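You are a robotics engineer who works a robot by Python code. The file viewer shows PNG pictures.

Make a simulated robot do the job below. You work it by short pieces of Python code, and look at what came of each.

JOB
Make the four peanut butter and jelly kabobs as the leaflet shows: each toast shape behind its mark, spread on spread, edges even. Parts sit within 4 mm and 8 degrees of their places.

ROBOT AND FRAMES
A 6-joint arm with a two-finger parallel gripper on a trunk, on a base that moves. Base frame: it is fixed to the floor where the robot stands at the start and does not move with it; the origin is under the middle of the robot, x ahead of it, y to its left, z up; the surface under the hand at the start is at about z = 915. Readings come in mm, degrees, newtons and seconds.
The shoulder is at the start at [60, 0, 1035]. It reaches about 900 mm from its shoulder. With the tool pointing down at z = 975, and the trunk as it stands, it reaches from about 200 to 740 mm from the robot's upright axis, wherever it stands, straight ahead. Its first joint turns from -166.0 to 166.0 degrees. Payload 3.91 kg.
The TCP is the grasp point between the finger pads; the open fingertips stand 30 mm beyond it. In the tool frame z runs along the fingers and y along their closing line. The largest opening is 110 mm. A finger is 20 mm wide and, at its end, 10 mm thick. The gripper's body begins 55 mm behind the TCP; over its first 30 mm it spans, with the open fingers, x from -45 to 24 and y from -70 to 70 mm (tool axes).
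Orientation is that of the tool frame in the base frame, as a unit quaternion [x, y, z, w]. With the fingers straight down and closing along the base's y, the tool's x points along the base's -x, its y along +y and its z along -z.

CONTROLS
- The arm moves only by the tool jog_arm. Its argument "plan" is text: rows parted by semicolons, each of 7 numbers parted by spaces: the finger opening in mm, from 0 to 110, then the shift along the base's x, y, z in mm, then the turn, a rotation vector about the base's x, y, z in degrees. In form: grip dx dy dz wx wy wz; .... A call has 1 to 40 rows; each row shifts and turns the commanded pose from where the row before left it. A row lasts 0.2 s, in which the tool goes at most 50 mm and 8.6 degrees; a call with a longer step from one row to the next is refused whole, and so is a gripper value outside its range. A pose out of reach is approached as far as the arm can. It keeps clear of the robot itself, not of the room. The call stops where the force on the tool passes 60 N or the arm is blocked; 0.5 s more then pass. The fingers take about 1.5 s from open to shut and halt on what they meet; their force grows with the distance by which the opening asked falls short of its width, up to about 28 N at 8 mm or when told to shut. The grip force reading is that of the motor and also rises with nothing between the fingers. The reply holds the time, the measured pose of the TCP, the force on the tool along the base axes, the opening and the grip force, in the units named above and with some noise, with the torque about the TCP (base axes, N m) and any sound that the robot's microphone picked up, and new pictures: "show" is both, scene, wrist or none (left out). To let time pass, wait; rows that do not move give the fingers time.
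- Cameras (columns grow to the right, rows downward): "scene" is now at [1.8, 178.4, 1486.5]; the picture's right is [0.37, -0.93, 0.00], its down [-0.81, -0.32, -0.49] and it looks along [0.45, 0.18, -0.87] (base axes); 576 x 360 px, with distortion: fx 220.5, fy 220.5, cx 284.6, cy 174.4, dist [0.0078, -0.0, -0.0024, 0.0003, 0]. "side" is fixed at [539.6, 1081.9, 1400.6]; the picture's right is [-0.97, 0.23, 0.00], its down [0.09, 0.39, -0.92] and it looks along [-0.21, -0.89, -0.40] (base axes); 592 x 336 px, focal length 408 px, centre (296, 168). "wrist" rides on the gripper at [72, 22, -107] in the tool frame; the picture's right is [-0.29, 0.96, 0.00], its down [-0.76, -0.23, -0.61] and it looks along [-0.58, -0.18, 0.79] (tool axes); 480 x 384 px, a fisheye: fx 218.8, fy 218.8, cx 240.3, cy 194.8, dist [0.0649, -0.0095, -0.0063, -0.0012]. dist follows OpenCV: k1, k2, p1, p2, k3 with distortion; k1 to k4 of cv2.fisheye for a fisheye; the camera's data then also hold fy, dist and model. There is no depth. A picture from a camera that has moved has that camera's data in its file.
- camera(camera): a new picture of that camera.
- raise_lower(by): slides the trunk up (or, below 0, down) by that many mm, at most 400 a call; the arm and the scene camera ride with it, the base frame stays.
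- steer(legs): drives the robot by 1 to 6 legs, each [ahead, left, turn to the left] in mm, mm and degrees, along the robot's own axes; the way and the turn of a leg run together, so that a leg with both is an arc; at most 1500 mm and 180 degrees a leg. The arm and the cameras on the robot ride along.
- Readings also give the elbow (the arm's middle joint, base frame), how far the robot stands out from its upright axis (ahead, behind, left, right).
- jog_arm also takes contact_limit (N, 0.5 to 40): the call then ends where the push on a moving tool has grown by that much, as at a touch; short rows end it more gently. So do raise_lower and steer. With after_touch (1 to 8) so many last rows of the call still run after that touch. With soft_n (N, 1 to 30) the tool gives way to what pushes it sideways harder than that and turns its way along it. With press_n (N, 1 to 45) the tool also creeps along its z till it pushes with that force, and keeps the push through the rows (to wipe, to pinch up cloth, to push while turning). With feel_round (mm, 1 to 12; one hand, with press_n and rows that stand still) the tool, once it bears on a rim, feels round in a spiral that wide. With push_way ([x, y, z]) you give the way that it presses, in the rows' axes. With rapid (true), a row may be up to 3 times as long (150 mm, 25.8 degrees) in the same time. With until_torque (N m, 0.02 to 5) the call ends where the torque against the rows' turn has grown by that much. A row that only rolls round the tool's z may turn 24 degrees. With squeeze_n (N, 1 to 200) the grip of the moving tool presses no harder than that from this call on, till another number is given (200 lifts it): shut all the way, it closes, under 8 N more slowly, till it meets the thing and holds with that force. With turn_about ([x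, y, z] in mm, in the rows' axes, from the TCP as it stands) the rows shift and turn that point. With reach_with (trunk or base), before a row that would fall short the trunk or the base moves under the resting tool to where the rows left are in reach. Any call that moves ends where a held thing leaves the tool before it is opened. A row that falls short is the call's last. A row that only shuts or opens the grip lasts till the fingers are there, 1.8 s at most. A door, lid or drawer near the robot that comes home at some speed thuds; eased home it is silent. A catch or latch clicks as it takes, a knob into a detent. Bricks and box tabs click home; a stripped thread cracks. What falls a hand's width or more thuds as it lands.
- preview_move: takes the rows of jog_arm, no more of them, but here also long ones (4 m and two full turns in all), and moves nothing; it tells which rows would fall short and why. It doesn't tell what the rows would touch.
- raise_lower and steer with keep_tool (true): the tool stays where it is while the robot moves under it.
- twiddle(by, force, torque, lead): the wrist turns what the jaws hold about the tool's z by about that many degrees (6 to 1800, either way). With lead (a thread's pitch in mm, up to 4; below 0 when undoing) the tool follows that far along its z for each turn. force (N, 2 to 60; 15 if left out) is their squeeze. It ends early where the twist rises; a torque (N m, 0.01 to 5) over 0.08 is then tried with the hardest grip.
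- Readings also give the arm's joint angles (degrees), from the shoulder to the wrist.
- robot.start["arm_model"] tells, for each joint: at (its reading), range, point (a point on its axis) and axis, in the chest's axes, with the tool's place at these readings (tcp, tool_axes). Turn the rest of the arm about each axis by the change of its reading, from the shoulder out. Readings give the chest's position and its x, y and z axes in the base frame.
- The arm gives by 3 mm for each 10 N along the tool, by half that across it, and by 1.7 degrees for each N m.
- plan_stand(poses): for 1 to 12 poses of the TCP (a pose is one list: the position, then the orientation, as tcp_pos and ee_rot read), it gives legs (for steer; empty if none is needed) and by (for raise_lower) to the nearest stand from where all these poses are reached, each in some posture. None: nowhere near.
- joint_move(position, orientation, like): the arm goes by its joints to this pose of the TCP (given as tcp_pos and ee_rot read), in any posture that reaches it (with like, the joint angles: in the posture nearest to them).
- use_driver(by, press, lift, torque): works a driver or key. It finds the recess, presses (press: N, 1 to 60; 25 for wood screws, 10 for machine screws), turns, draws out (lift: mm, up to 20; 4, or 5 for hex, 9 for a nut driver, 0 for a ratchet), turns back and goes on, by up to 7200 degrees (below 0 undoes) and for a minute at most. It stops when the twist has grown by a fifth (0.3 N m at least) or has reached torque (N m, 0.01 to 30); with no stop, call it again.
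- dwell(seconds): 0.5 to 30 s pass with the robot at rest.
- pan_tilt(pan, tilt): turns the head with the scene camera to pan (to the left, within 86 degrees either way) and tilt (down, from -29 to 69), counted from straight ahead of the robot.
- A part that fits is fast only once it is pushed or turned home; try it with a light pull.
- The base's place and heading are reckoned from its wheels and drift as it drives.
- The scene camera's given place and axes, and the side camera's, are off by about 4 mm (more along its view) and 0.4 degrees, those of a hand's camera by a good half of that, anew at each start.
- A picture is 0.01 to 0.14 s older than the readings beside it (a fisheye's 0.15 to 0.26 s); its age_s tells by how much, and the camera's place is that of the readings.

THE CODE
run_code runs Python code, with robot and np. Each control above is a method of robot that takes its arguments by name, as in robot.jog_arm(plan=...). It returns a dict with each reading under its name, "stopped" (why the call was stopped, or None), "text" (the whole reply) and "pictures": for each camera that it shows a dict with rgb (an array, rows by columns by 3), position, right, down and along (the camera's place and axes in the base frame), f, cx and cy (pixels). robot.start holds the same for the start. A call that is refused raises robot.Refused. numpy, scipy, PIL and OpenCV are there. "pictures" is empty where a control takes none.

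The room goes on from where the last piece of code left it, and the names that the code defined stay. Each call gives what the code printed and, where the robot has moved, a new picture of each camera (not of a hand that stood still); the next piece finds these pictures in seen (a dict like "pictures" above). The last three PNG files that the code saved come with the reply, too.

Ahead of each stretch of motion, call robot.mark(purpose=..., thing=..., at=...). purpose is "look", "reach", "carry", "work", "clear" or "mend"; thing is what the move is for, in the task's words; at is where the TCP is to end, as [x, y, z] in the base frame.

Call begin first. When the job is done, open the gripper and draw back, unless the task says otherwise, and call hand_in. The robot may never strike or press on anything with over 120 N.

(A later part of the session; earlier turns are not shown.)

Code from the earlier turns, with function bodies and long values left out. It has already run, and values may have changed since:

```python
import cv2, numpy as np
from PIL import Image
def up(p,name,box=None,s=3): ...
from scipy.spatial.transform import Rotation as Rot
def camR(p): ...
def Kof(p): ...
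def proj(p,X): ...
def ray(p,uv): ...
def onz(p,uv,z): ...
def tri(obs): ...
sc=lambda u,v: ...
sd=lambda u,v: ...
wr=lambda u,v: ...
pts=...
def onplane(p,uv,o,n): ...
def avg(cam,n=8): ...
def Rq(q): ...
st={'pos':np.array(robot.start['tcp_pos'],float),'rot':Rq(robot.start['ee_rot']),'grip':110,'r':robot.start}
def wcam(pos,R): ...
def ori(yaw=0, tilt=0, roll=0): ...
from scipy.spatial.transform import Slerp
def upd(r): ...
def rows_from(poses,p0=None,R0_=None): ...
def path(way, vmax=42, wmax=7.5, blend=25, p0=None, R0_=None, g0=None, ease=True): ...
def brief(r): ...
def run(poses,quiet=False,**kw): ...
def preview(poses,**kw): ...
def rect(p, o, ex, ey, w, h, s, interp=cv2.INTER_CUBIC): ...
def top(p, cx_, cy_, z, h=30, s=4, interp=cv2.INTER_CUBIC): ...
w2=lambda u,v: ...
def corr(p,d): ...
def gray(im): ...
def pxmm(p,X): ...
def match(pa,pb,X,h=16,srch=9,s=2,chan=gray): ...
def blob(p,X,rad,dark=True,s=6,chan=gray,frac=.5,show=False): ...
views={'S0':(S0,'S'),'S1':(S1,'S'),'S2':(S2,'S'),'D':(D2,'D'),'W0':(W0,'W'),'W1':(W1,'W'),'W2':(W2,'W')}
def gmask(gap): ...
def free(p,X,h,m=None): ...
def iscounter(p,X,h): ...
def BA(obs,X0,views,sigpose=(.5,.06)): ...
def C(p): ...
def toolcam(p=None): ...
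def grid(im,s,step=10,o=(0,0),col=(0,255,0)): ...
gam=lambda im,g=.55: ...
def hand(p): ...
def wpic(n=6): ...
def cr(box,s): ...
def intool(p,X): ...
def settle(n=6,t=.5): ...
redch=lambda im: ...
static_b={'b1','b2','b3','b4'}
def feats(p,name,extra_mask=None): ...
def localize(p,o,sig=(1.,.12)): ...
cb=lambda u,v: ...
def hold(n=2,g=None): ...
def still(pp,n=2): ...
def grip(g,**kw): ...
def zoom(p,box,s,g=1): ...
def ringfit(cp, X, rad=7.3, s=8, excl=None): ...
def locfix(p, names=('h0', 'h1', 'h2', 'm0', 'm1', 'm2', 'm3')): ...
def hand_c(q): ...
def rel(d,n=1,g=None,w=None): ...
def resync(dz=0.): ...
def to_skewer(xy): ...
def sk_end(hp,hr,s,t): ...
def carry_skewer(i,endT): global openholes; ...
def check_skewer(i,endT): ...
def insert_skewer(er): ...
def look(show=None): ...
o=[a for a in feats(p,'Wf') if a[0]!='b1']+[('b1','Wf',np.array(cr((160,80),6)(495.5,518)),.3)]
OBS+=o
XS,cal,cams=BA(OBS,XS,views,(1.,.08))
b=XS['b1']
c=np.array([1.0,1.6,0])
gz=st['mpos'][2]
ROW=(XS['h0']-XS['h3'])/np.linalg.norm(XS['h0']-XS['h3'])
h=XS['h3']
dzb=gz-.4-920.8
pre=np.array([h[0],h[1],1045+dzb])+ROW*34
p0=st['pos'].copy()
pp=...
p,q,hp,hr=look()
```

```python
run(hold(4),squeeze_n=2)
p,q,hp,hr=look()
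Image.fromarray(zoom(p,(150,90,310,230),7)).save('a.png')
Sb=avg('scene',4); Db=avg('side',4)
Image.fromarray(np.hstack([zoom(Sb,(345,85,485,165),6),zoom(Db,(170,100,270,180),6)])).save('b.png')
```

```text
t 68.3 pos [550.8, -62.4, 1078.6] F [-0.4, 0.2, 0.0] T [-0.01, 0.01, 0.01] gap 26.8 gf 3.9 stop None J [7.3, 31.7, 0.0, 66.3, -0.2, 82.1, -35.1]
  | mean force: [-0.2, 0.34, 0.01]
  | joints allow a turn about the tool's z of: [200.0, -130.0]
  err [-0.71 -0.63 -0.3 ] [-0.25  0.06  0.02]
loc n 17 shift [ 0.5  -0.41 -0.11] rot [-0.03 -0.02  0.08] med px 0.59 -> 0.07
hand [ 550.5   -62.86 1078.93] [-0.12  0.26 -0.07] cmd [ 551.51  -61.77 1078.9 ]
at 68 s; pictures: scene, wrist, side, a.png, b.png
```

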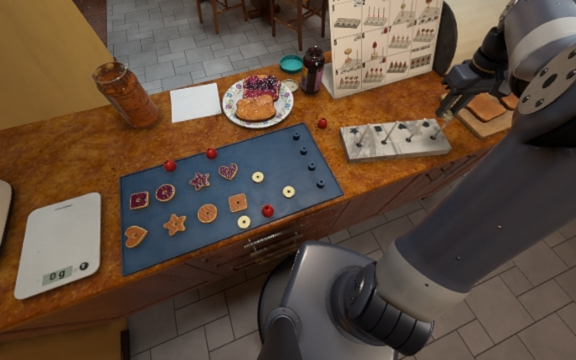

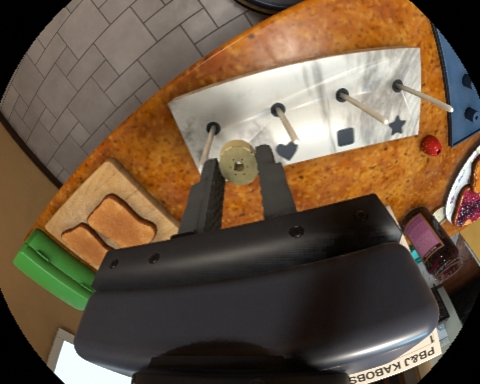

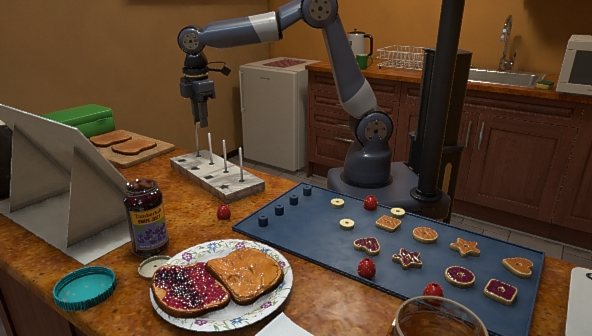

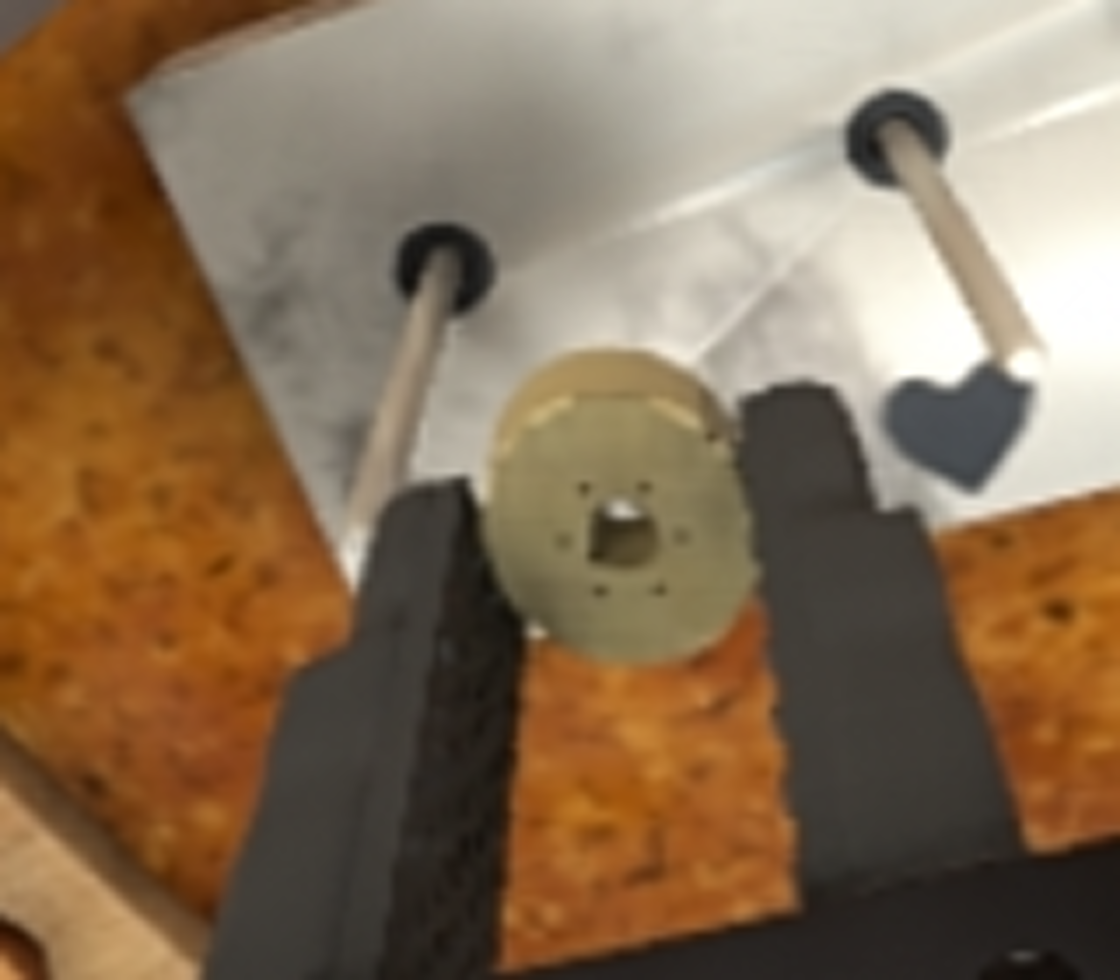

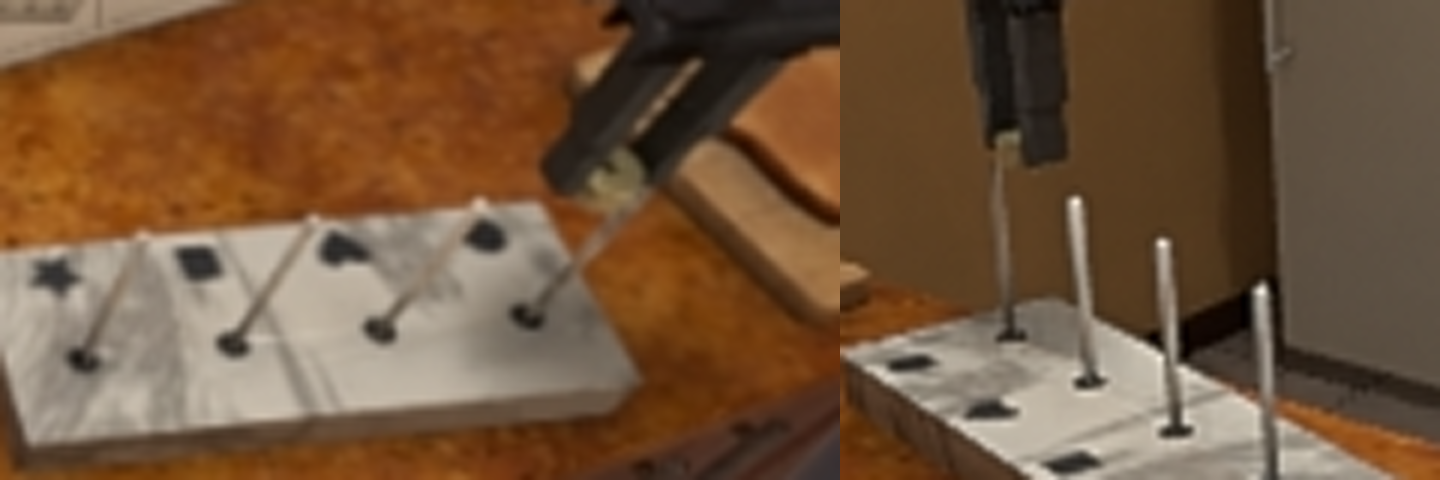

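```python
cSb=locfix(Sb,('m0','m1','m2','m3')); cDb=locfix(Db,('m1','m2','m3'))
zw=cr((150,90),7); zs=cr((345,85),6); zd=lambda u,v:cr((170,100),6)(u-840,v)
Image.fromarray(np.hstack([zoom(p,(190,145,220,185),18),zoom(p,(280,120,310,160),18),zoom(p,(370,100,400,140),18)[:,:300+120],zoom(p,(440,90,460,130),18)])).save('a.png')
print(tri([(q,zw(1022,360)),(cDb,zd(1075,201)),(cSb,zs(481,207))]),XS['h2'])
print(tri([(cDb,zd(1163,243)),(cSb,zs(314,221))]),XS['h1'])
print(tri([(cDb,zd(1262,288)),(cSb,zs(143,237))]),XS['h0'])
for z in (1034,1036,1038): print(onz(q,[zw(352,555)],z),XS['h3'])
seeds=np.mean([zw(*a) for a in[(583,489),(645,487),(564,541),(682,537),(600,591),(659,589)]],0)
for zt in(21,22.5,24):
    print(onz(toolcam(),[seeds],zt))
```

```text
fix 4 [-0.15 -0.09  0.  ]
 fix 3 [-0.23  0.02  0.  ]
(array([ 531.  ,  -23.5 , 1035.36]), [0.6, 0.2, 0.7]) [531.74 -23.21 944.62]
(array([ 495.25,   44.19, 1035.38]), [0.1, 0.1]) [495.58  44.86 944.63]
(array([ 458.47,  112.83, 1036.01]), [0.3, 0.3]) [459.35 112.84 944.63]
[[ 570.84  -92.09 1034.  ]] [567.38 -91.84 944.63]
[[ 569.61  -91.89 1036.  ]] [567.38 -91.84 944.63]
[[ 568.37  -91.69 1038.  ]] [567.38 -91.84 944.63]
[[ 1.28 -0.2  21.  ]]
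[[ 0.45 -0.47 22.5 ]]
[[-0.38 -0.74 24.  ]]
at 68 s; pictures: a.png
```

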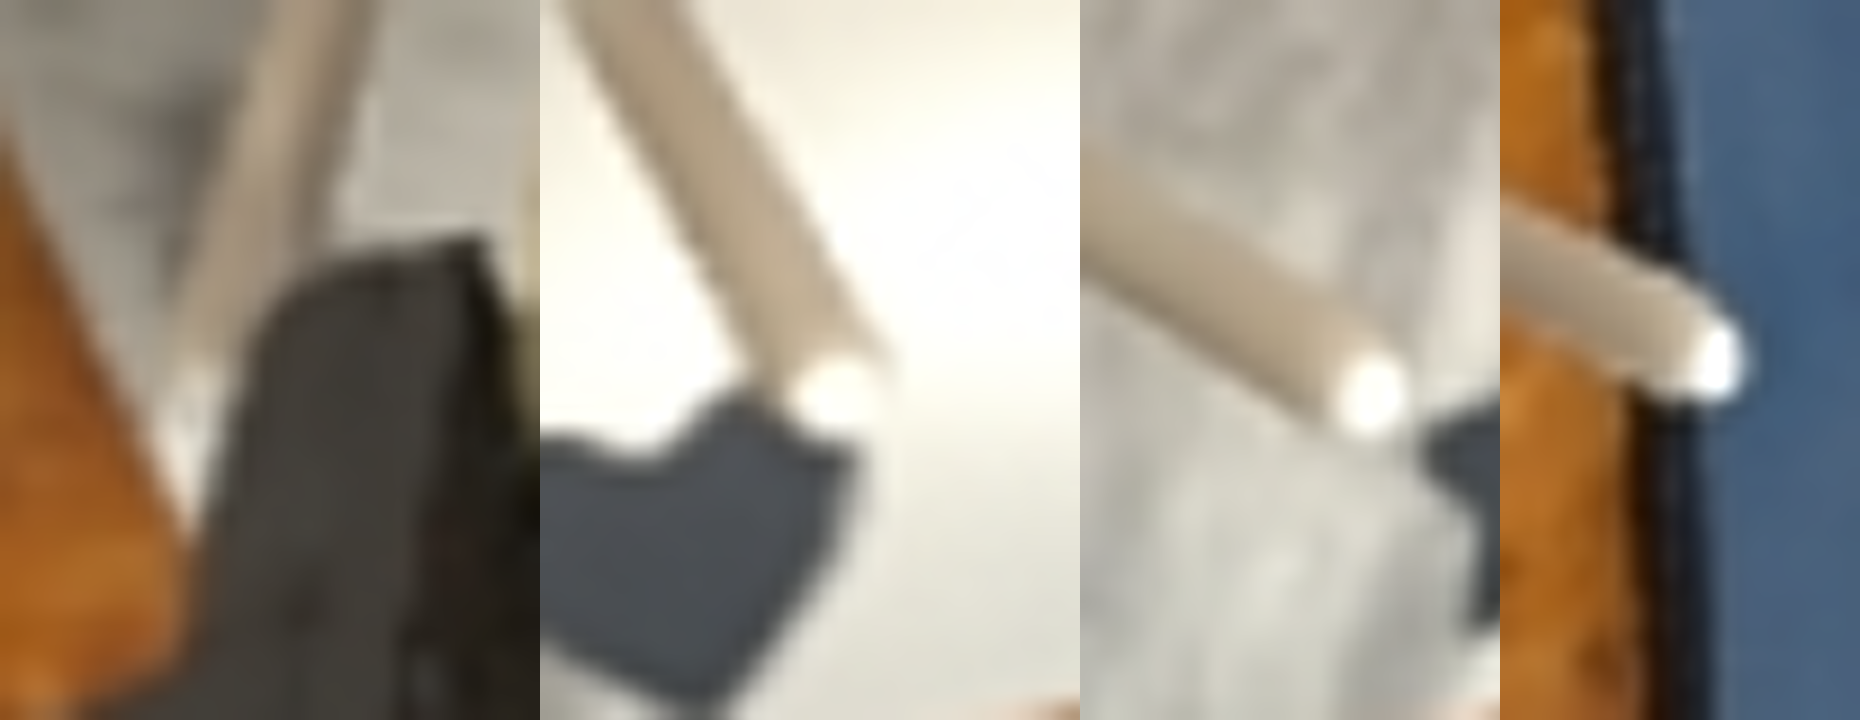

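```python
ZT=1035.5
TIP={3:onz(q,[cr((190,145),18)(205,388)],ZT)[0],2:onz(q,[cr((280,120),18)(838-540,396)],ZT)[0],1:onz(q,[cr((370,100),18)(1370-1080,392)],ZT)[0],0:onz(q,[cr((440,90),18)(1716-1500,360)],ZT)[0]}
for i in TIP: print(i,TIP[i],TIP[i]-XS['h%d'%i])
holeT=np.array([.6,-.4,34.2])
def aim(i,holeT,hp,hr):
    e_=TIP[i]-(hp+hr.apply(holeT)); print('tip - hole',e_); return e_
er=aim(3,holeT,hp,hr)
p0=st['pos'].copy(); d=np.array([er[0],er[1],er[2]+5])
run(still([(p0+d*[f,f,g_],ori(28),0) for f,g_ in((.35,.1),(.7,.3),(.92,.7),(1,1))],3))
p,q,hp,hr=look(); er=aim(3,holeT,hp,hr)
Image.fromarray(zoom(p,(190,100,290,200),9)).save('a.png')
```

```text
3 [ 567.16  -91.31 1035.5 ] [-0.22  0.53 90.87]
2 [ 531.68  -22.55 1035.5 ] [-0.06  0.66 90.88]
1 [ 495.58   45.2  1035.5 ] [-0.    0.35 90.87]
0 [ 459.12  113.81 1035.5 ] [-0.23  0.97 90.87]
tip - hole [ 17.15 -27.75  -9.23]
t 69.8 pos [567.2, -90.4, 1073.8] F [0.1, 0.1, 0.4] T [-0.01, -0.01, 0.03] gap 26.7 gf 3.5 stop None J [10.1, 35.3, 0.0, 61.6, -0.2, 83.2, -38.0]
  | mean force: [-0.05, -0.16, -0.21]
  | joints allow a turn about the tool's z of: [210.0, -130.0]
  err [-1.46 -0.88 -0.87] [-0.25  0.06  0.02]
loc n 18 shift [-1.31 -0.37  0.1 ] rot [-0.03  0.05  0.03] med px 0.64 -> 0.08
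hand [ 567.13  -91.25 1073.75] [-0.1   0.25 -0.14] cmd [ 568.66  -89.52 1074.67]
tip - hole [ 0.52  0.63 -4.06]
at 70 s; pictures: scene, wrist, side, a.png
```

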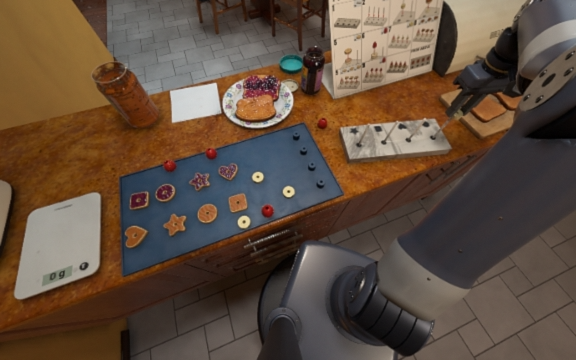

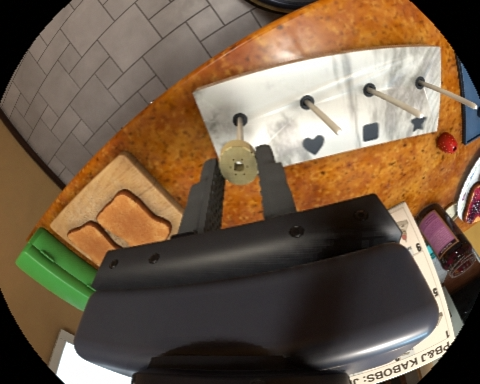

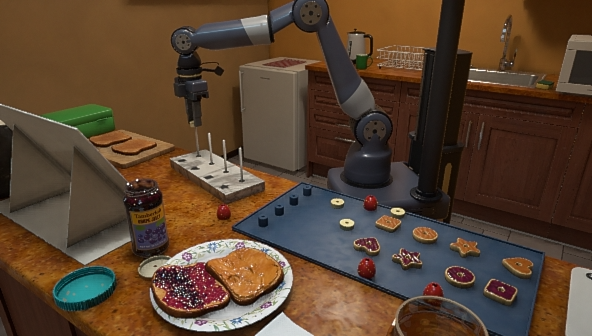

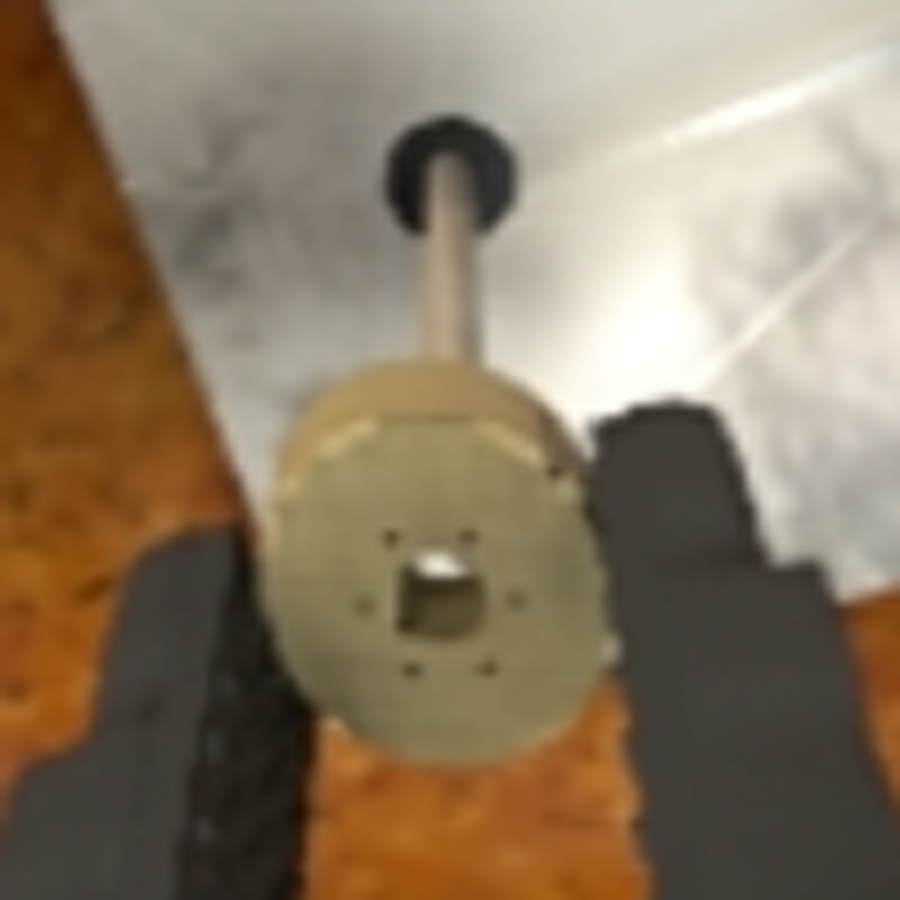

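```python
def thread(i,er,zend,hp,lim=2.5,gain=.5):
    # zend: true TCP height to end at
    p0=st['pos'].copy(); R=st['rot']; c=np.array([er[0]*gain,er[1]*gain,0]); D=hp[2]-zend
    dz=[2,4,6,9,12,16]; dz+=list(np.linspace(16,D-6,int(np.ceil((D-22)/5))+1)[1:])+[D-3,D]
    r=run([(p0+c+[0,0,-d],R,st['grip']) for d in dz],contact_limit=lim)
    if r['stopped']: st['pos'][:2]=(p0+c)[:2]; st['rot']=R
    return r
r=thread(3,er,982.5,hp)
p,q,hp,hr=look()
Image.fromarray(zoom(p,(170,100,310,240),7)).save('a.png')
```

```text
t 74.7 pos [568.6, -90.5, 981.6] F [0.1, -0.1, 0.6] T [0.04, 0.03, 0.01] gap 26.7 gf 3.8 stop None J [10.0, 40.0, 0.0, 70.4, -0.2, 69.6, -37.9]
  | joints allow a turn about the tool's z of: [210.0, -130.0]
  err [-0.32 -1.3  -1.82] [-0.25  0.06  0.02]
loc n 4 shift [0.27 0.35 0.38] rot [-0.03 -0.01  0.1 ] med px 0.77 -> 0.09
hand [568.27 -89.42 981.39] [-0.02  0.31 -0.01] cmd [568.92 -89.2  983.42]
at 75 s; pictures: scene, wrist, side, a.png
```

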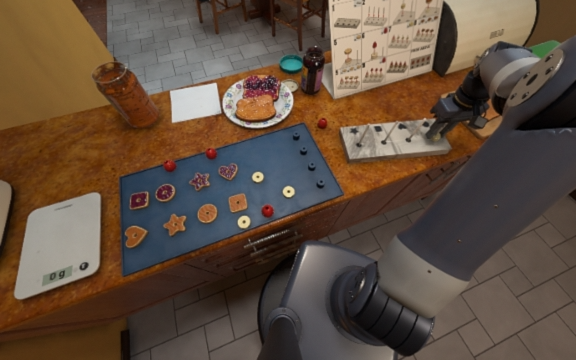

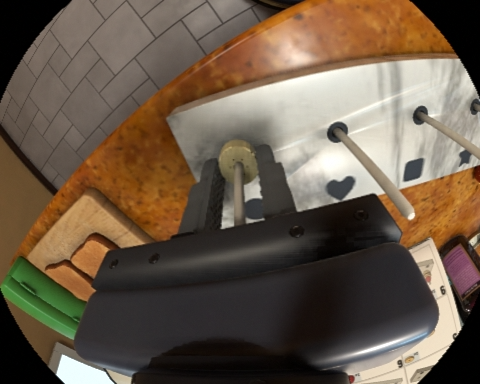

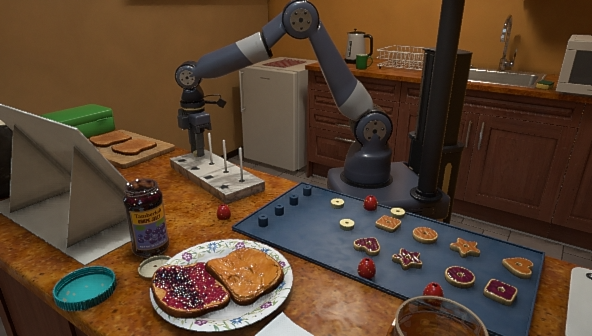

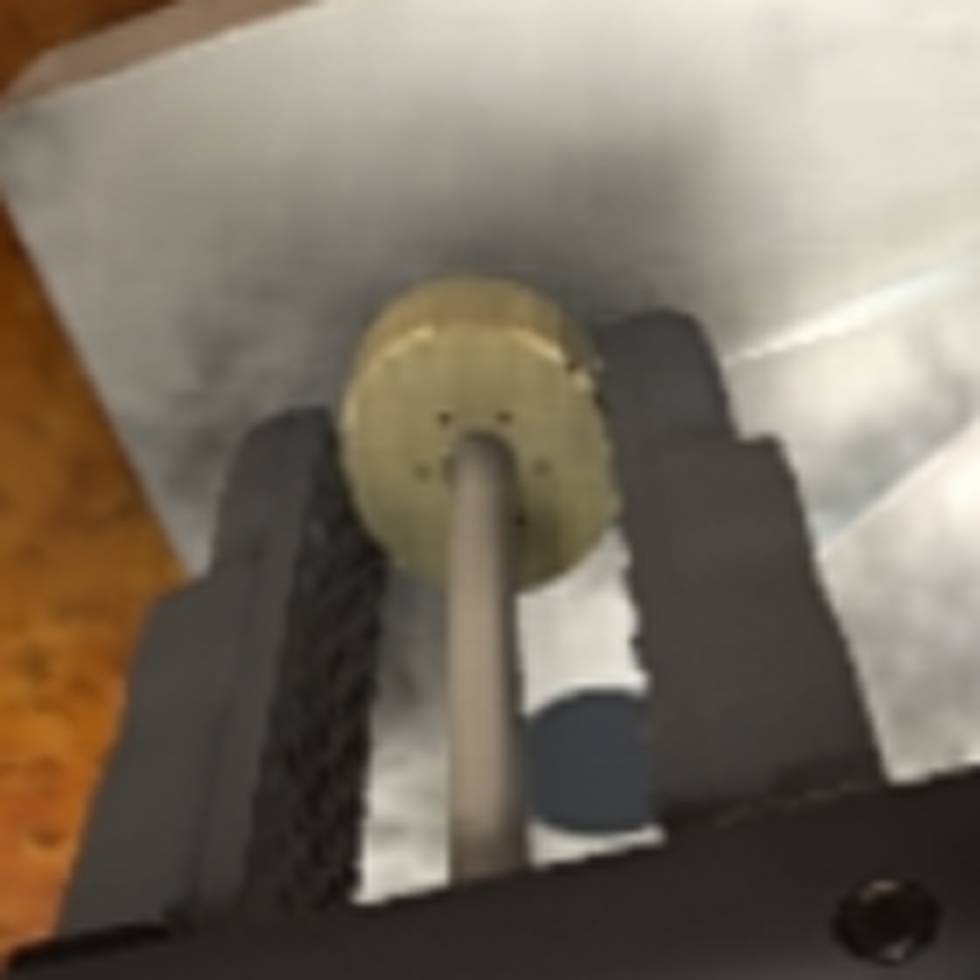

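```python
robot.mark(purpose='clear',thing='banana slice',at=[567,-91,1080])
grip(46)
Sb=avg('scene',6); Db=avg('side',6); cSb=locfix(Sb,('m0','m1','m2')); cDb=locfix(Db,('m1','m2','m3'))
sb=cr((110,130),6)
T0={'PBsq':(sb(770,434),sd(1165,394)),'PBci':(sb(587,498),sd(1276,431)),'PBst':(sb(395,564),sd(1396,466)),'PBhe':(sb(156,629),sd(1557,522)),
'Jhe':(sb(712,247),sd(1102,463)),'Jst':(sb(541,305),sd(1222,500)),'Jci':(sb(333,374),sd(1382,552)),'Jsq':(sb(174,419),sd(1506,596)),
'r1':(pts['str1'][0],pts['str1'][1]),'r2':(pts['str2'][0],pts['str2'][1]),'r3':(pts['str3'][0],pts['str3'][1]),'r4':(pts['str4'][0],pts['str4'][1])}
PT={}
for k,(a,b) in T0.items():
    PT[k],e_=tri([(cams['S0'],a),(cams['D'],b)]); print(k,PT[k],e_)
im=grid(rect(cams['S1'],[520,720,931],[0,-1,0],[-1,0,0],640,640,2.2),2.2,50,(20,20)); Image.fromarray(im).save('a.png')
```

```text
t 75.5 pos [568.6, -90.6, 981.9] F [0.5, -0.1, 0.3] T [-0.02, -0.01, 0.01] gap 45.7 gf 0.0 stop None J [10.0, 40.0, 0.0, 70.3, -0.2, 69.8, -37.9]
  | mean force: [0.02, -0.02, 0.4]
  | joints allow a turn about the tool's z of: [210.0, -130.0]
  err [-0.32 -1.4  -1.52] [-0.28  0.17  0.02]
 fix 3 [ 0.19 -0.05  0.  ]
 fix 3 [-0.1   0.06  0.  ]
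PBsq [164.4  370.24 932.78] [0.2, 0.2]
PBci [108.84 431.42 930.97] [0.6, 0.6]
PBst [ 53.78 490.74 932.55] [0.3, 0.3]
PBhe [ -6.16 567.12 932.33] [1.5, 1.5]
Jhe [241.61 440.8  930.41] [0.7, 0.7]
Jst [183.73 499.27 932.13] [0.7, 0.7]
Jci [116.92 568.78 932.64] [1.2, 1.2]
Jsq [ 72.36 620.71 933.43] [1.5, 1.5]
r1 [513.07 240.13 945.68] [1.0, 1.0]
r2 [171.88 285.72 953.73] [0.5, 0.5]
r3 [275.23 515.46 952.64] [0.1, 0.1]
r4 [192.63 603.46 952.52] [0.4, 0.4]
at 76 s; pictures: scene, wrist, side, a.png
```

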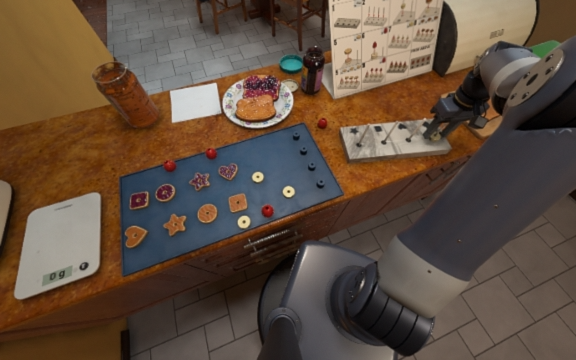

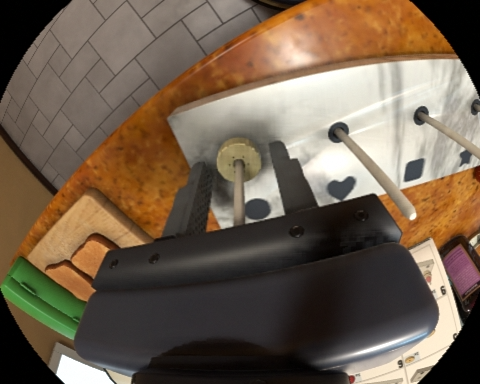

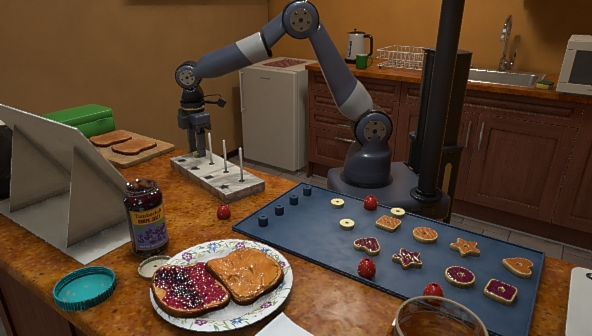

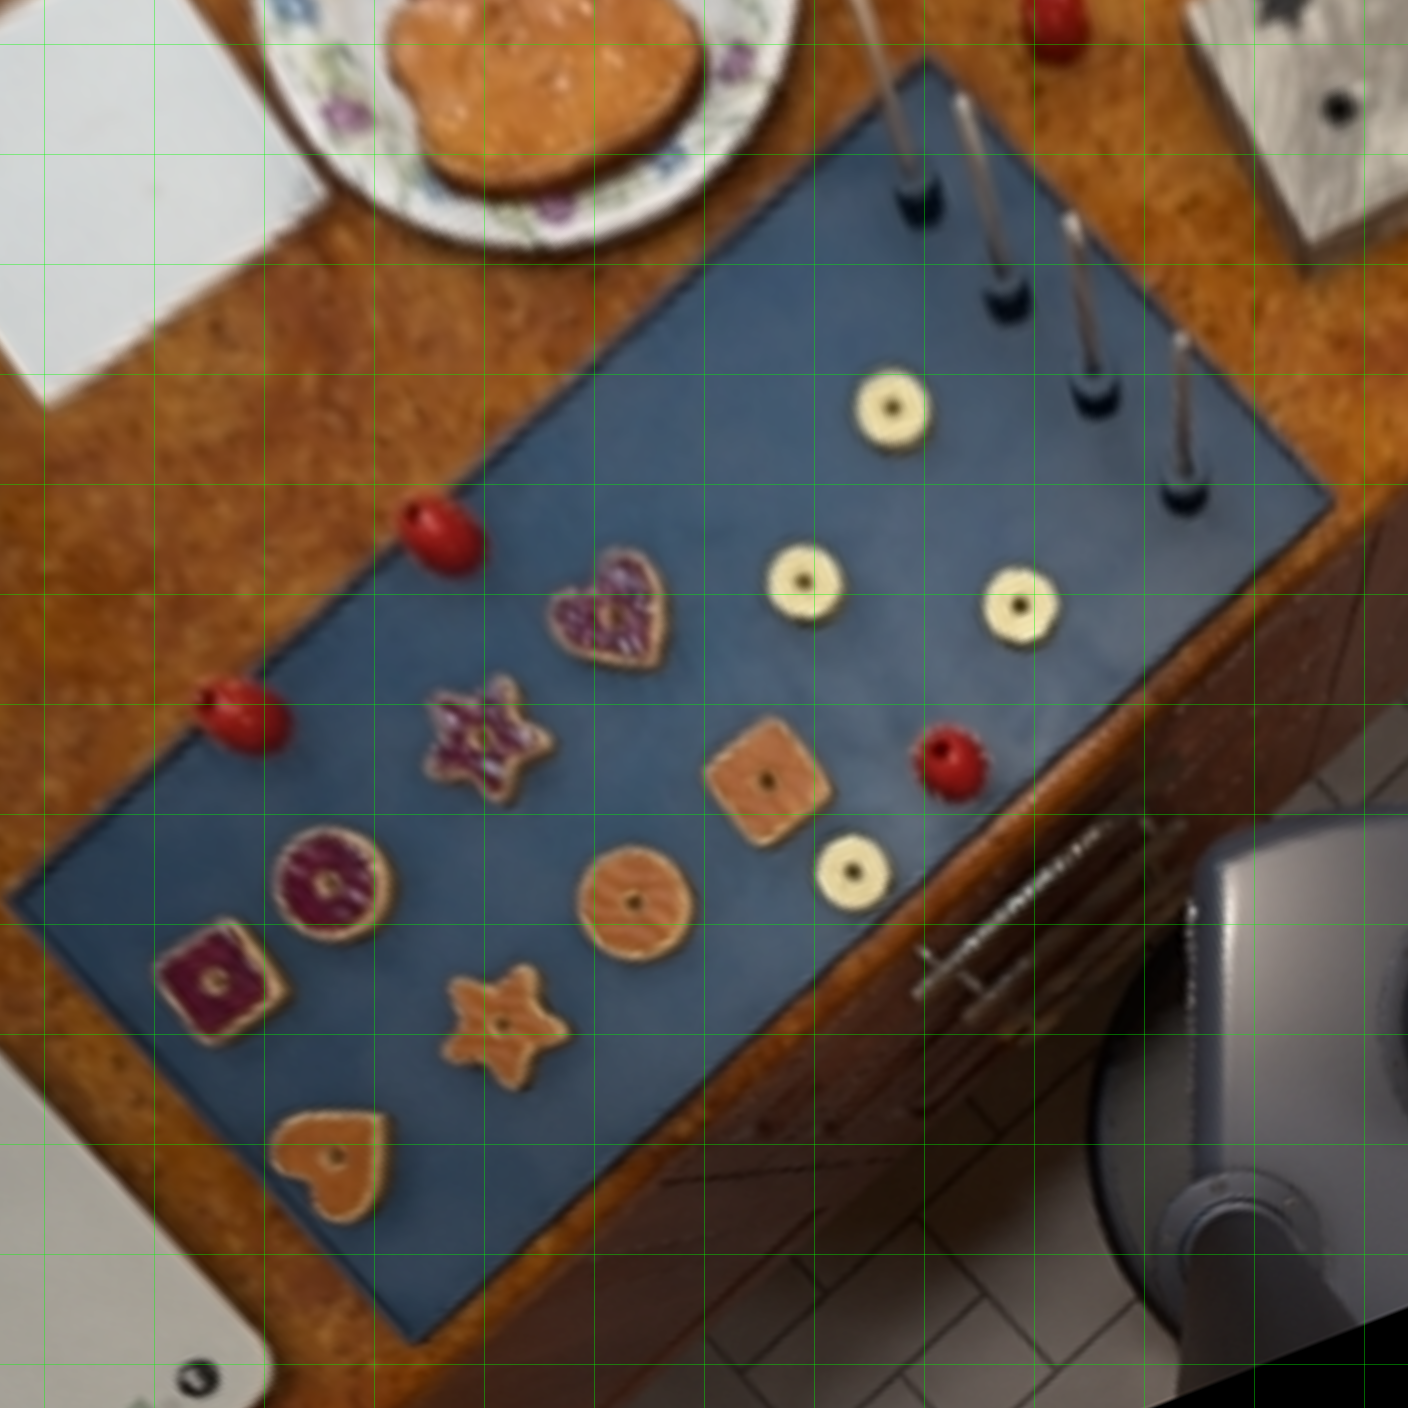

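```python
def to_part(xy,z,R,gap,zup=1088,exit_frac=None,via=None):
    g=np.array([xy[0],xy[1],z]); p0=st['pos'].copy(); R0_=st['rot']; sl=Slerp([0,1],Rot.concatenate([R0_,R]))
    a=np.array([p0[0],p0[1],zup]); v=np.array([385,200,zup]) if via is None else np.array(via,float)
    return path([(a,R0_,st['grip']),(v,sl(.5),gap),(g+[0,0,55],R,gap),(g,R,gap)],blend=18,vmax=42)
pp=to_part(PT['PBci'],966,ori(28),68); print(len(pp)); r=preview(pp)
for k in('PBhe','PBst','Jsq','Jci'):
    pp2=to_part(PT[k],953,ori(28),68); print(k); r=preview(pp2)
```

```text
23
every row is in reach
PBhe
every row is in reach
PBst
every row is in reach
Jsq
every row is in reach
Jci
every row is in reach
at 76 s; pictures: scene, wrist, side
```

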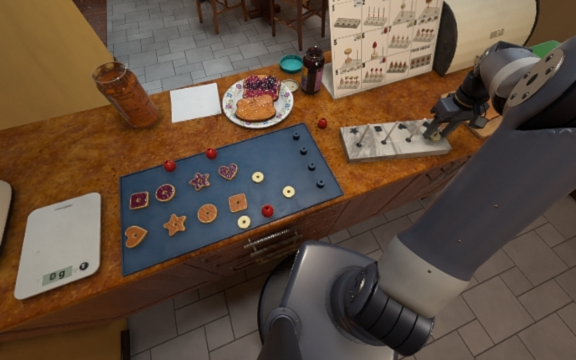

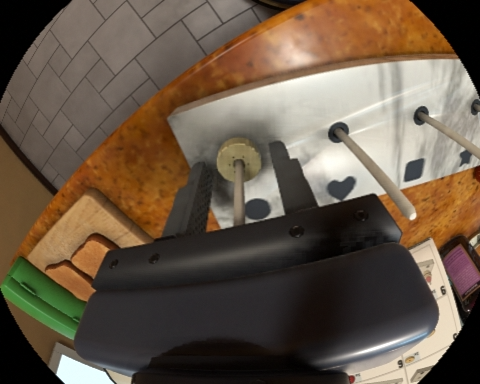

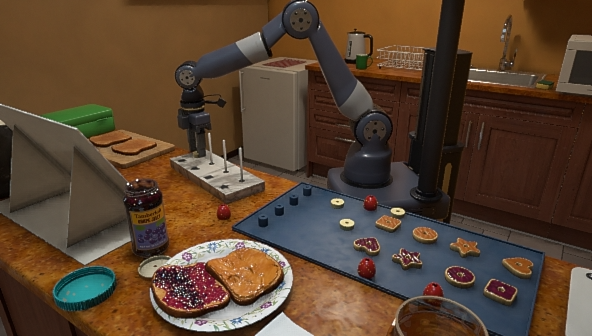

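```python
robot.mark(purpose='reach',thing='round peanut butter toast',at=[109,431,953])
pp=to_part(PT['PBci'],968,ori(28),68,zup=1092)
run(still(pp,3)); p,q,hp,hr=look(); Wg=p
Image.fromarray(grid(rect(q,[260,640,932],[0,-1,0],[-1,0,0],360,300,4),4,20,(0,0))).save('a.png')
```

```text
t 81.5 pos [109.2, 431.9, 967.5] F [0.3, 0.9, -0.4] T [0.02, -0.01, -0.02] gap 67.9 gf 0.1 stop None J [-83.3, 29.9, 0.0, 89.6, 0.0, 60.4, 55.5]
  | mean force: [-0.26, 0.08, -0.32]
  | joints allow a turn about the tool's z of: [110.0, -220.0]
  err [ 0.36  0.48 -0.5 ] [ 0.    0.   -0.12]
Traceback (most recent call last):
  File "code32", line 4, in look
    p=wpic(); o=feats(p,'x'); q=localize(p,o); hp,hr=hand_c(q); print('hand',hp,(hr*st['rot'].inv()).as_rotvec(degrees=True),'cmd',st['pos']); return p,q,hp,hr
                                ~~~~~~~~^^^^^
  File "code17", line 32, in localize
    s=least_squares(f,np.zeros(6),loss='soft_l1'); q=corr(cp,s.x)
  File "code17", line 31, in <lambda>
    f=lambda d: np.concatenate([((proj(corr(cp,d),X)-U)/.2).ravel(),d/([sig[0]]*3+[sig[1]]*3)])
                                  ~~~~^^^^^^^^^^^^^^
  File "code2", line 6, in proj
    X=np.atleast_2d(np.array(X,float)); c=(X-p['position'])@camR(p).T
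                                           ~^~~~~~~~~~~~~~
ValueError: operands could not be broadcast together with shapes (1,0) (3,)
at 82 s; pictures: scene, wrist, side
```

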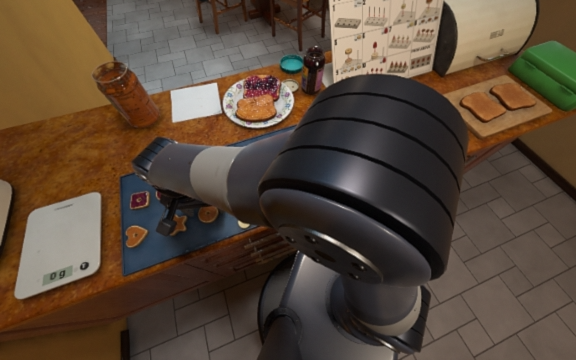

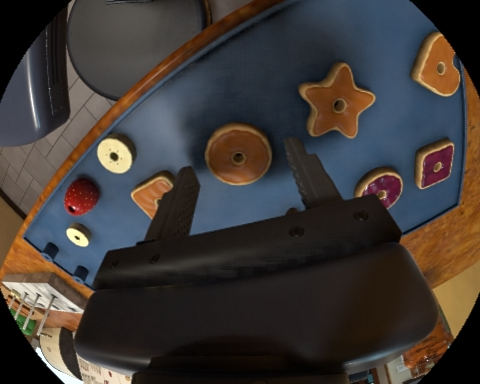

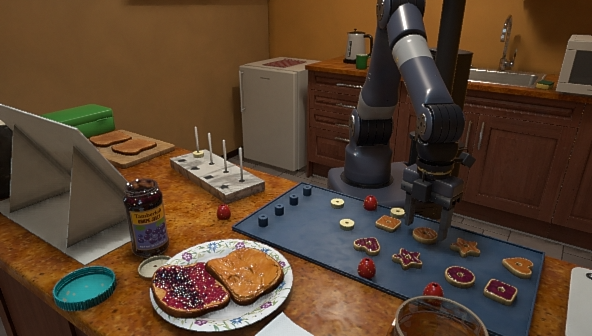

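```python
def look(loc=True):
    p=wpic(); o=feats(p,'x') if loc else []
    q=localize(p,o) if len(o)>=3 else C(p)
    hp,hr=hand_c(q); print('n',len(o),'hand',hp,(hr*st['rot'].inv()).as_rotvec(degrees=True),'cmd',st['pos']); return p,q,hp,hr
p,q,hp,hr=look(False); Wg=p
Image.fromarray(grid(rect(q,[200,660,932],[0,-1,0],[-1,0,0],380,260,4),4,20,(0,0))).save('a.png')
b=PT['PBci']; s_=PT['PBst']
Image.fromarray(np.hstack([grid(top(q,b[0],b[1],932,35,11),11,5),grid(top(q,s_[0],s_[1],932,35,11),11,5)])).save('b.png')
```

```text
n 0 hand [109.99 431.53 967.22] [-0.03  0.06 -0.06] cmd [108.84 431.42 968.  ]
at 82 s; pictures: a.png, b.png
```

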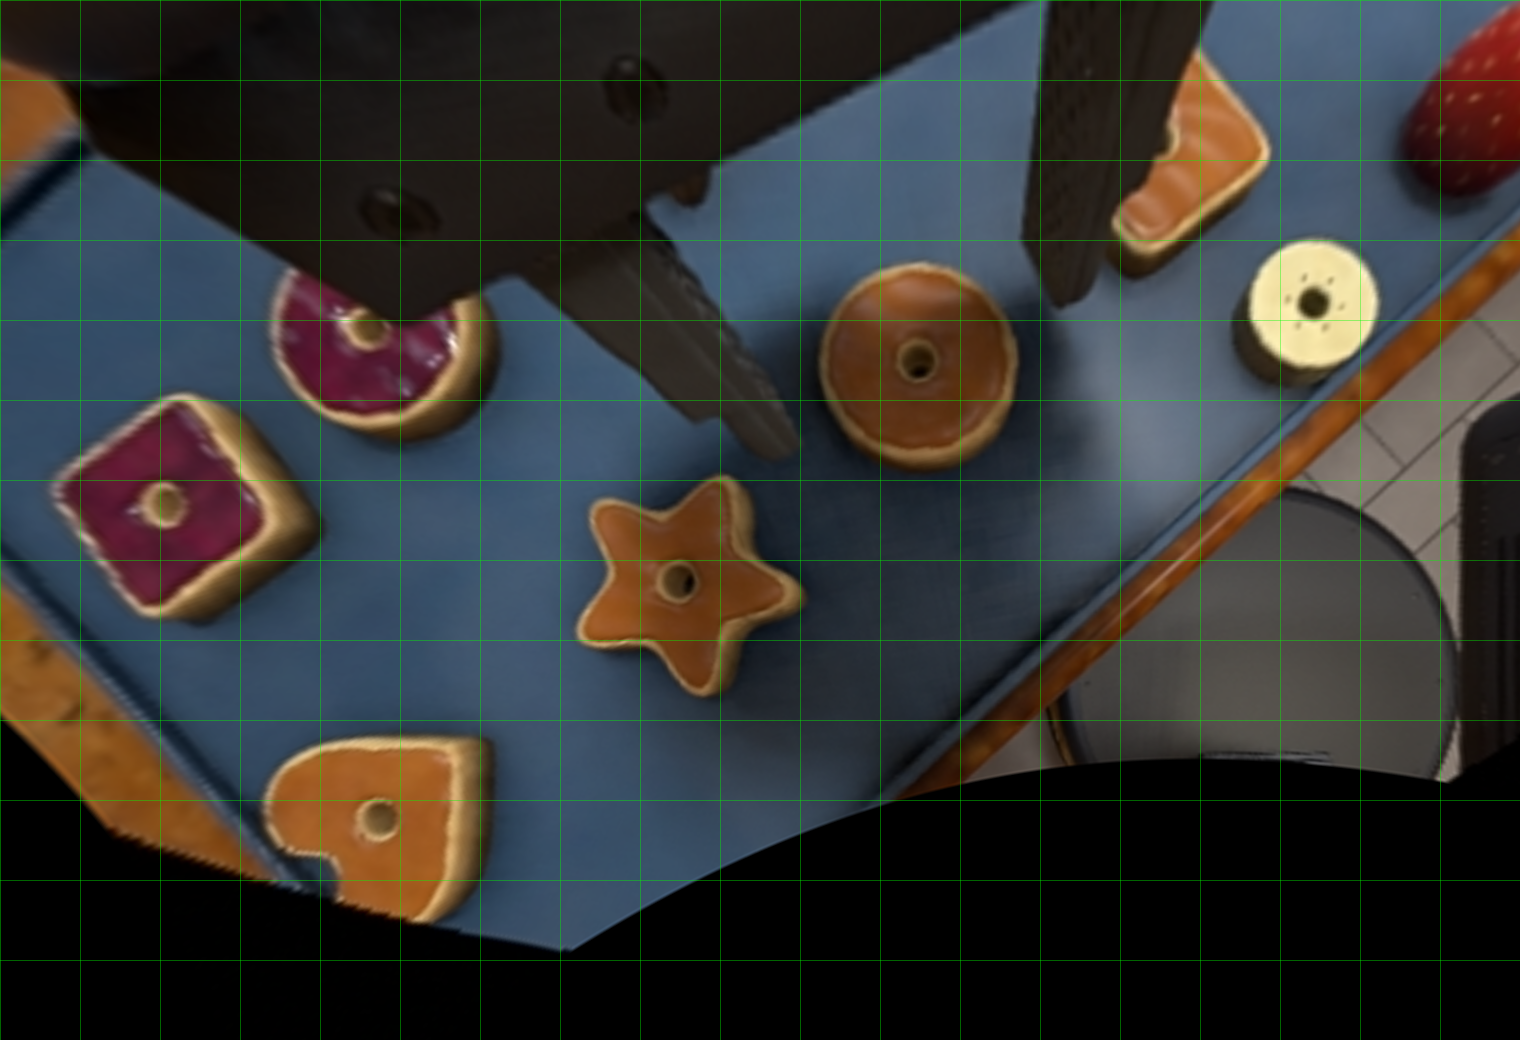

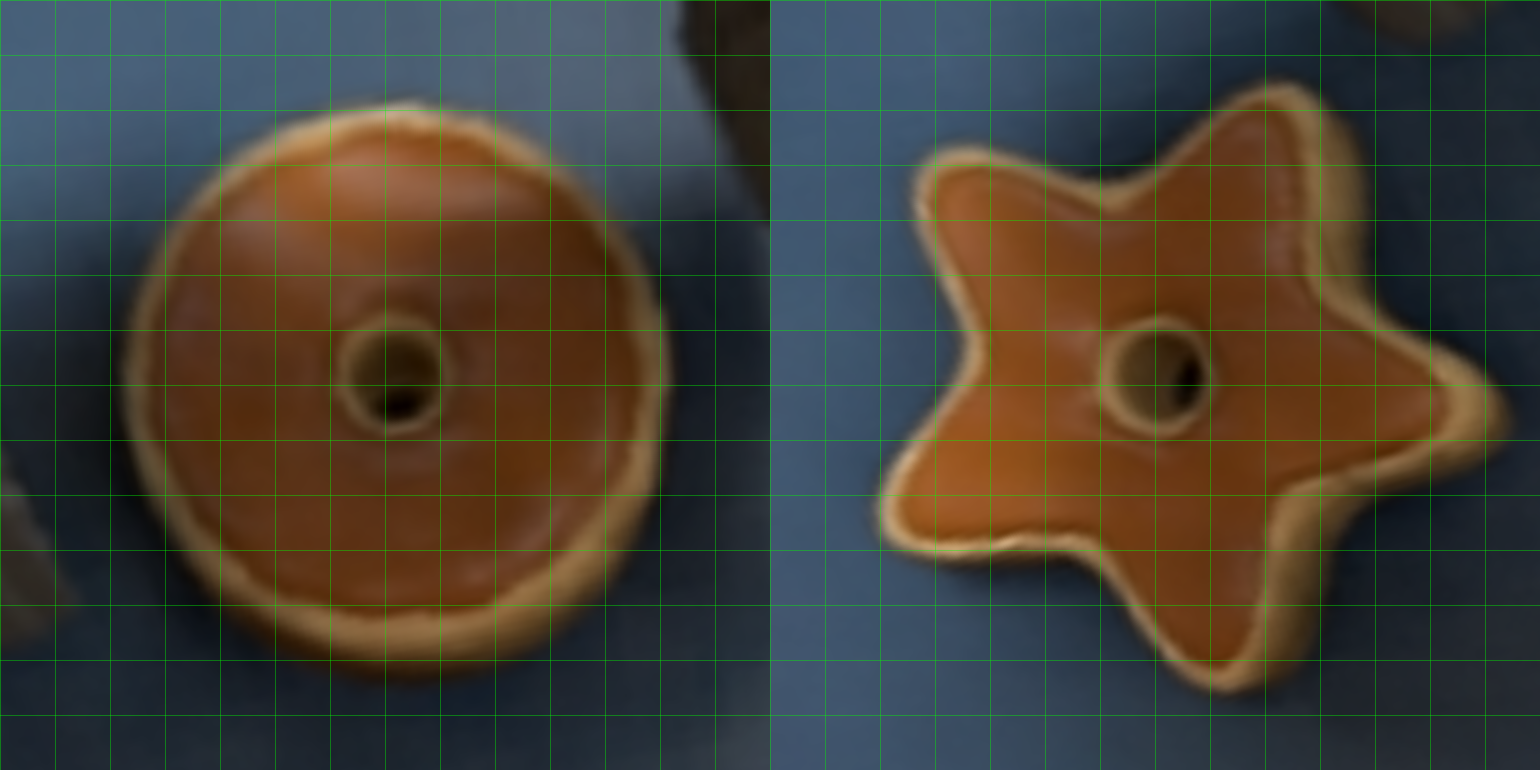

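```python
PT['PBci']=np.array([109.7,430.6,932.])
p0=st['pos'].copy()
run([(p0+[0,0,-dz],ori(28),60) for dz in(7,12,13.8)],quiet=True)
grip(0,squeeze_n=3)
p,q,hp,hr=look(False); print(hr.inv().apply(PT['PBci']-hp)); gz=hp[2]
im1=rect(toolcam(p),[35,-35,gz-932],[0,1,0],[-1,0,0],70,70,11)
Image.fromarray(grid(im1,11,5)).save('a.png')
```

```text
t 84.1 pos [109.5, 432.1, 954.2] F [-0.1, 0.5, -0.4] T [0.01, 0.02, 0.05] gap 48.4 gf 2.2 stop None J [-83.4, 31.3, 0.0, 90.3, 0.0, 58.5, 55.5]
  | mean force: [0.35, -0.06, -0.12]
  | joints allow a turn about the tool's z of: [110.0, -220.0]
  err [0.66 0.68 0.  ] [-0.11 -0.03 -0.09]
n 0 hand [109.8  432.2  953.52] [-0.19  0.11 -0.1 ] cmd [108.84 431.42 954.2 ]
[ 0.77 -1.32 21.52]
at 84 s; pictures: scene, wrist, side, a.png
```

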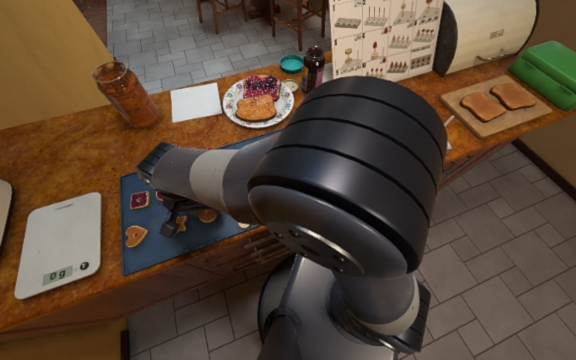

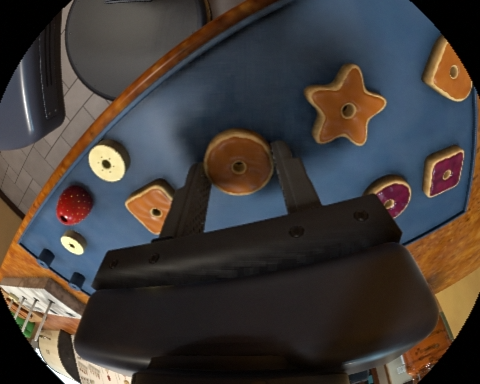

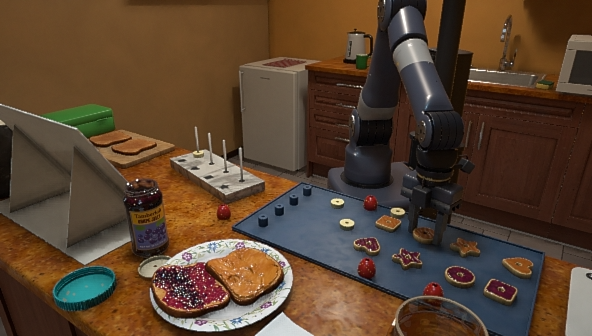

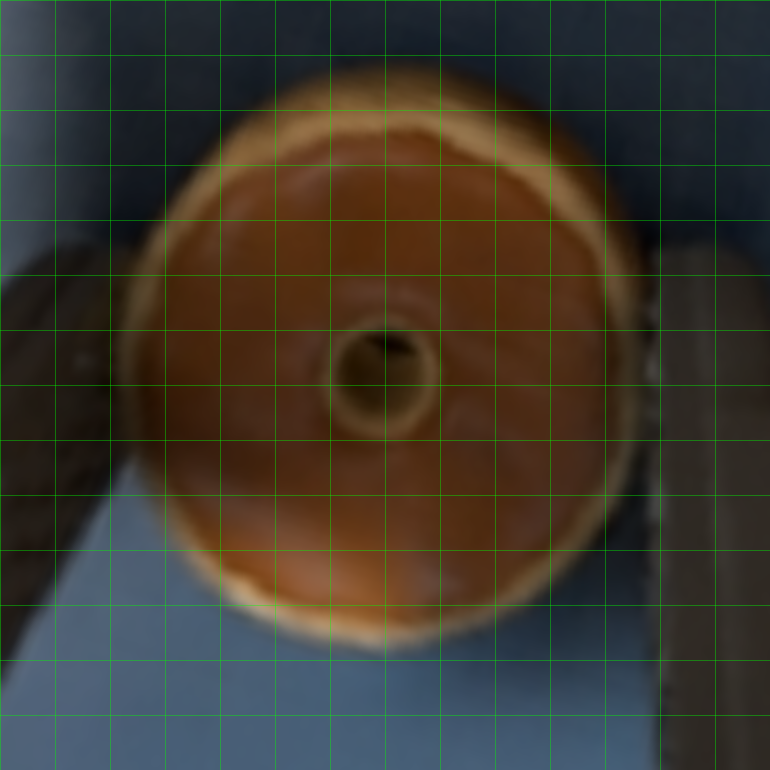

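```python
def carry_pre(i,dzb,R,off=47,thing='toast',zfin=None,via=(395,215),zvia=1062,lift=34):
    h=TIP[i]; pre=np.array([h[0],h[1],1044.5+dzb])+ROW*off; p0=st['pos'].copy(); sl=Slerp([0,1],Rot.concatenate([st['rot'],R]))
    robot.mark(purpose='carry',thing=thing,at=[h[0],h[1],zfin+dzb])
    way=[(p0+[0,0,lift+12],st['rot'],0)]
    if i>0: way+=[(np.array([via[0],via[1],zvia+dzb]),sl(.8),0),(pre+ROW*40+[0,0,13],R,0),(pre,R,0)]
    else: way+=[(pre+ROW*40+[0,0,10],R,0),(pre,R,0)]
    pp=path(way,blend=22,vmax=40)
    run(still(pp,3)); return look()
def inhand(p,zt,name='a.png',extra=None):
    im=grid(gam(rect(toolcam(p),[35,-35,zt],[0,1,0],[-1,0,0],70,70,11),.8),11,5)
    if extra is not None: im=np.hstack([im,extra])
    Image.fromarray(im).save(name)
def tipview(q,i,s=35,h=11):
    return grid(gam(top(q,TIP[i][0],TIP[i][1],ZT,h,s),1.3),s,1,(0,0))
dzb=gz-920.8
p,q,hp,hr=carry_pre(3,dzb,ori(28),thing='round peanut butter toast',zfin=957)
inhand(p,gz-932,extra=tipview(q,3))
```

```text
t 89.4 pos [546.9, -50.6, 1076.1] F [-1.0, -0.1, -0.4] T [-0.04, 0.01, 0.03] gap 48.6 gf 2.0 stop None J [6.0, 30.8, 0.0, 68.1, -0.1, 81.1, -33.9]
  | mean force: [0.21, -0.05, 0.05]
  | joints allow a turn about the tool's z of: [200.0, -130.0]
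  err [ 1.68 -0.85 -1.12] [-0.11 -0.03 -0.09]
loc n 13 shift [-0.39 -1.02  0.47] rot [-0.02  0.04  0.09] med px 0.26 -> 0.08
n 13 hand [ 546.1   -52.05 1075.04] [-0.08  0.17 -0.12] cmd [ 545.22  -49.75 1077.22]
at 89 s; pictures: scene, wrist, side, a.png
```

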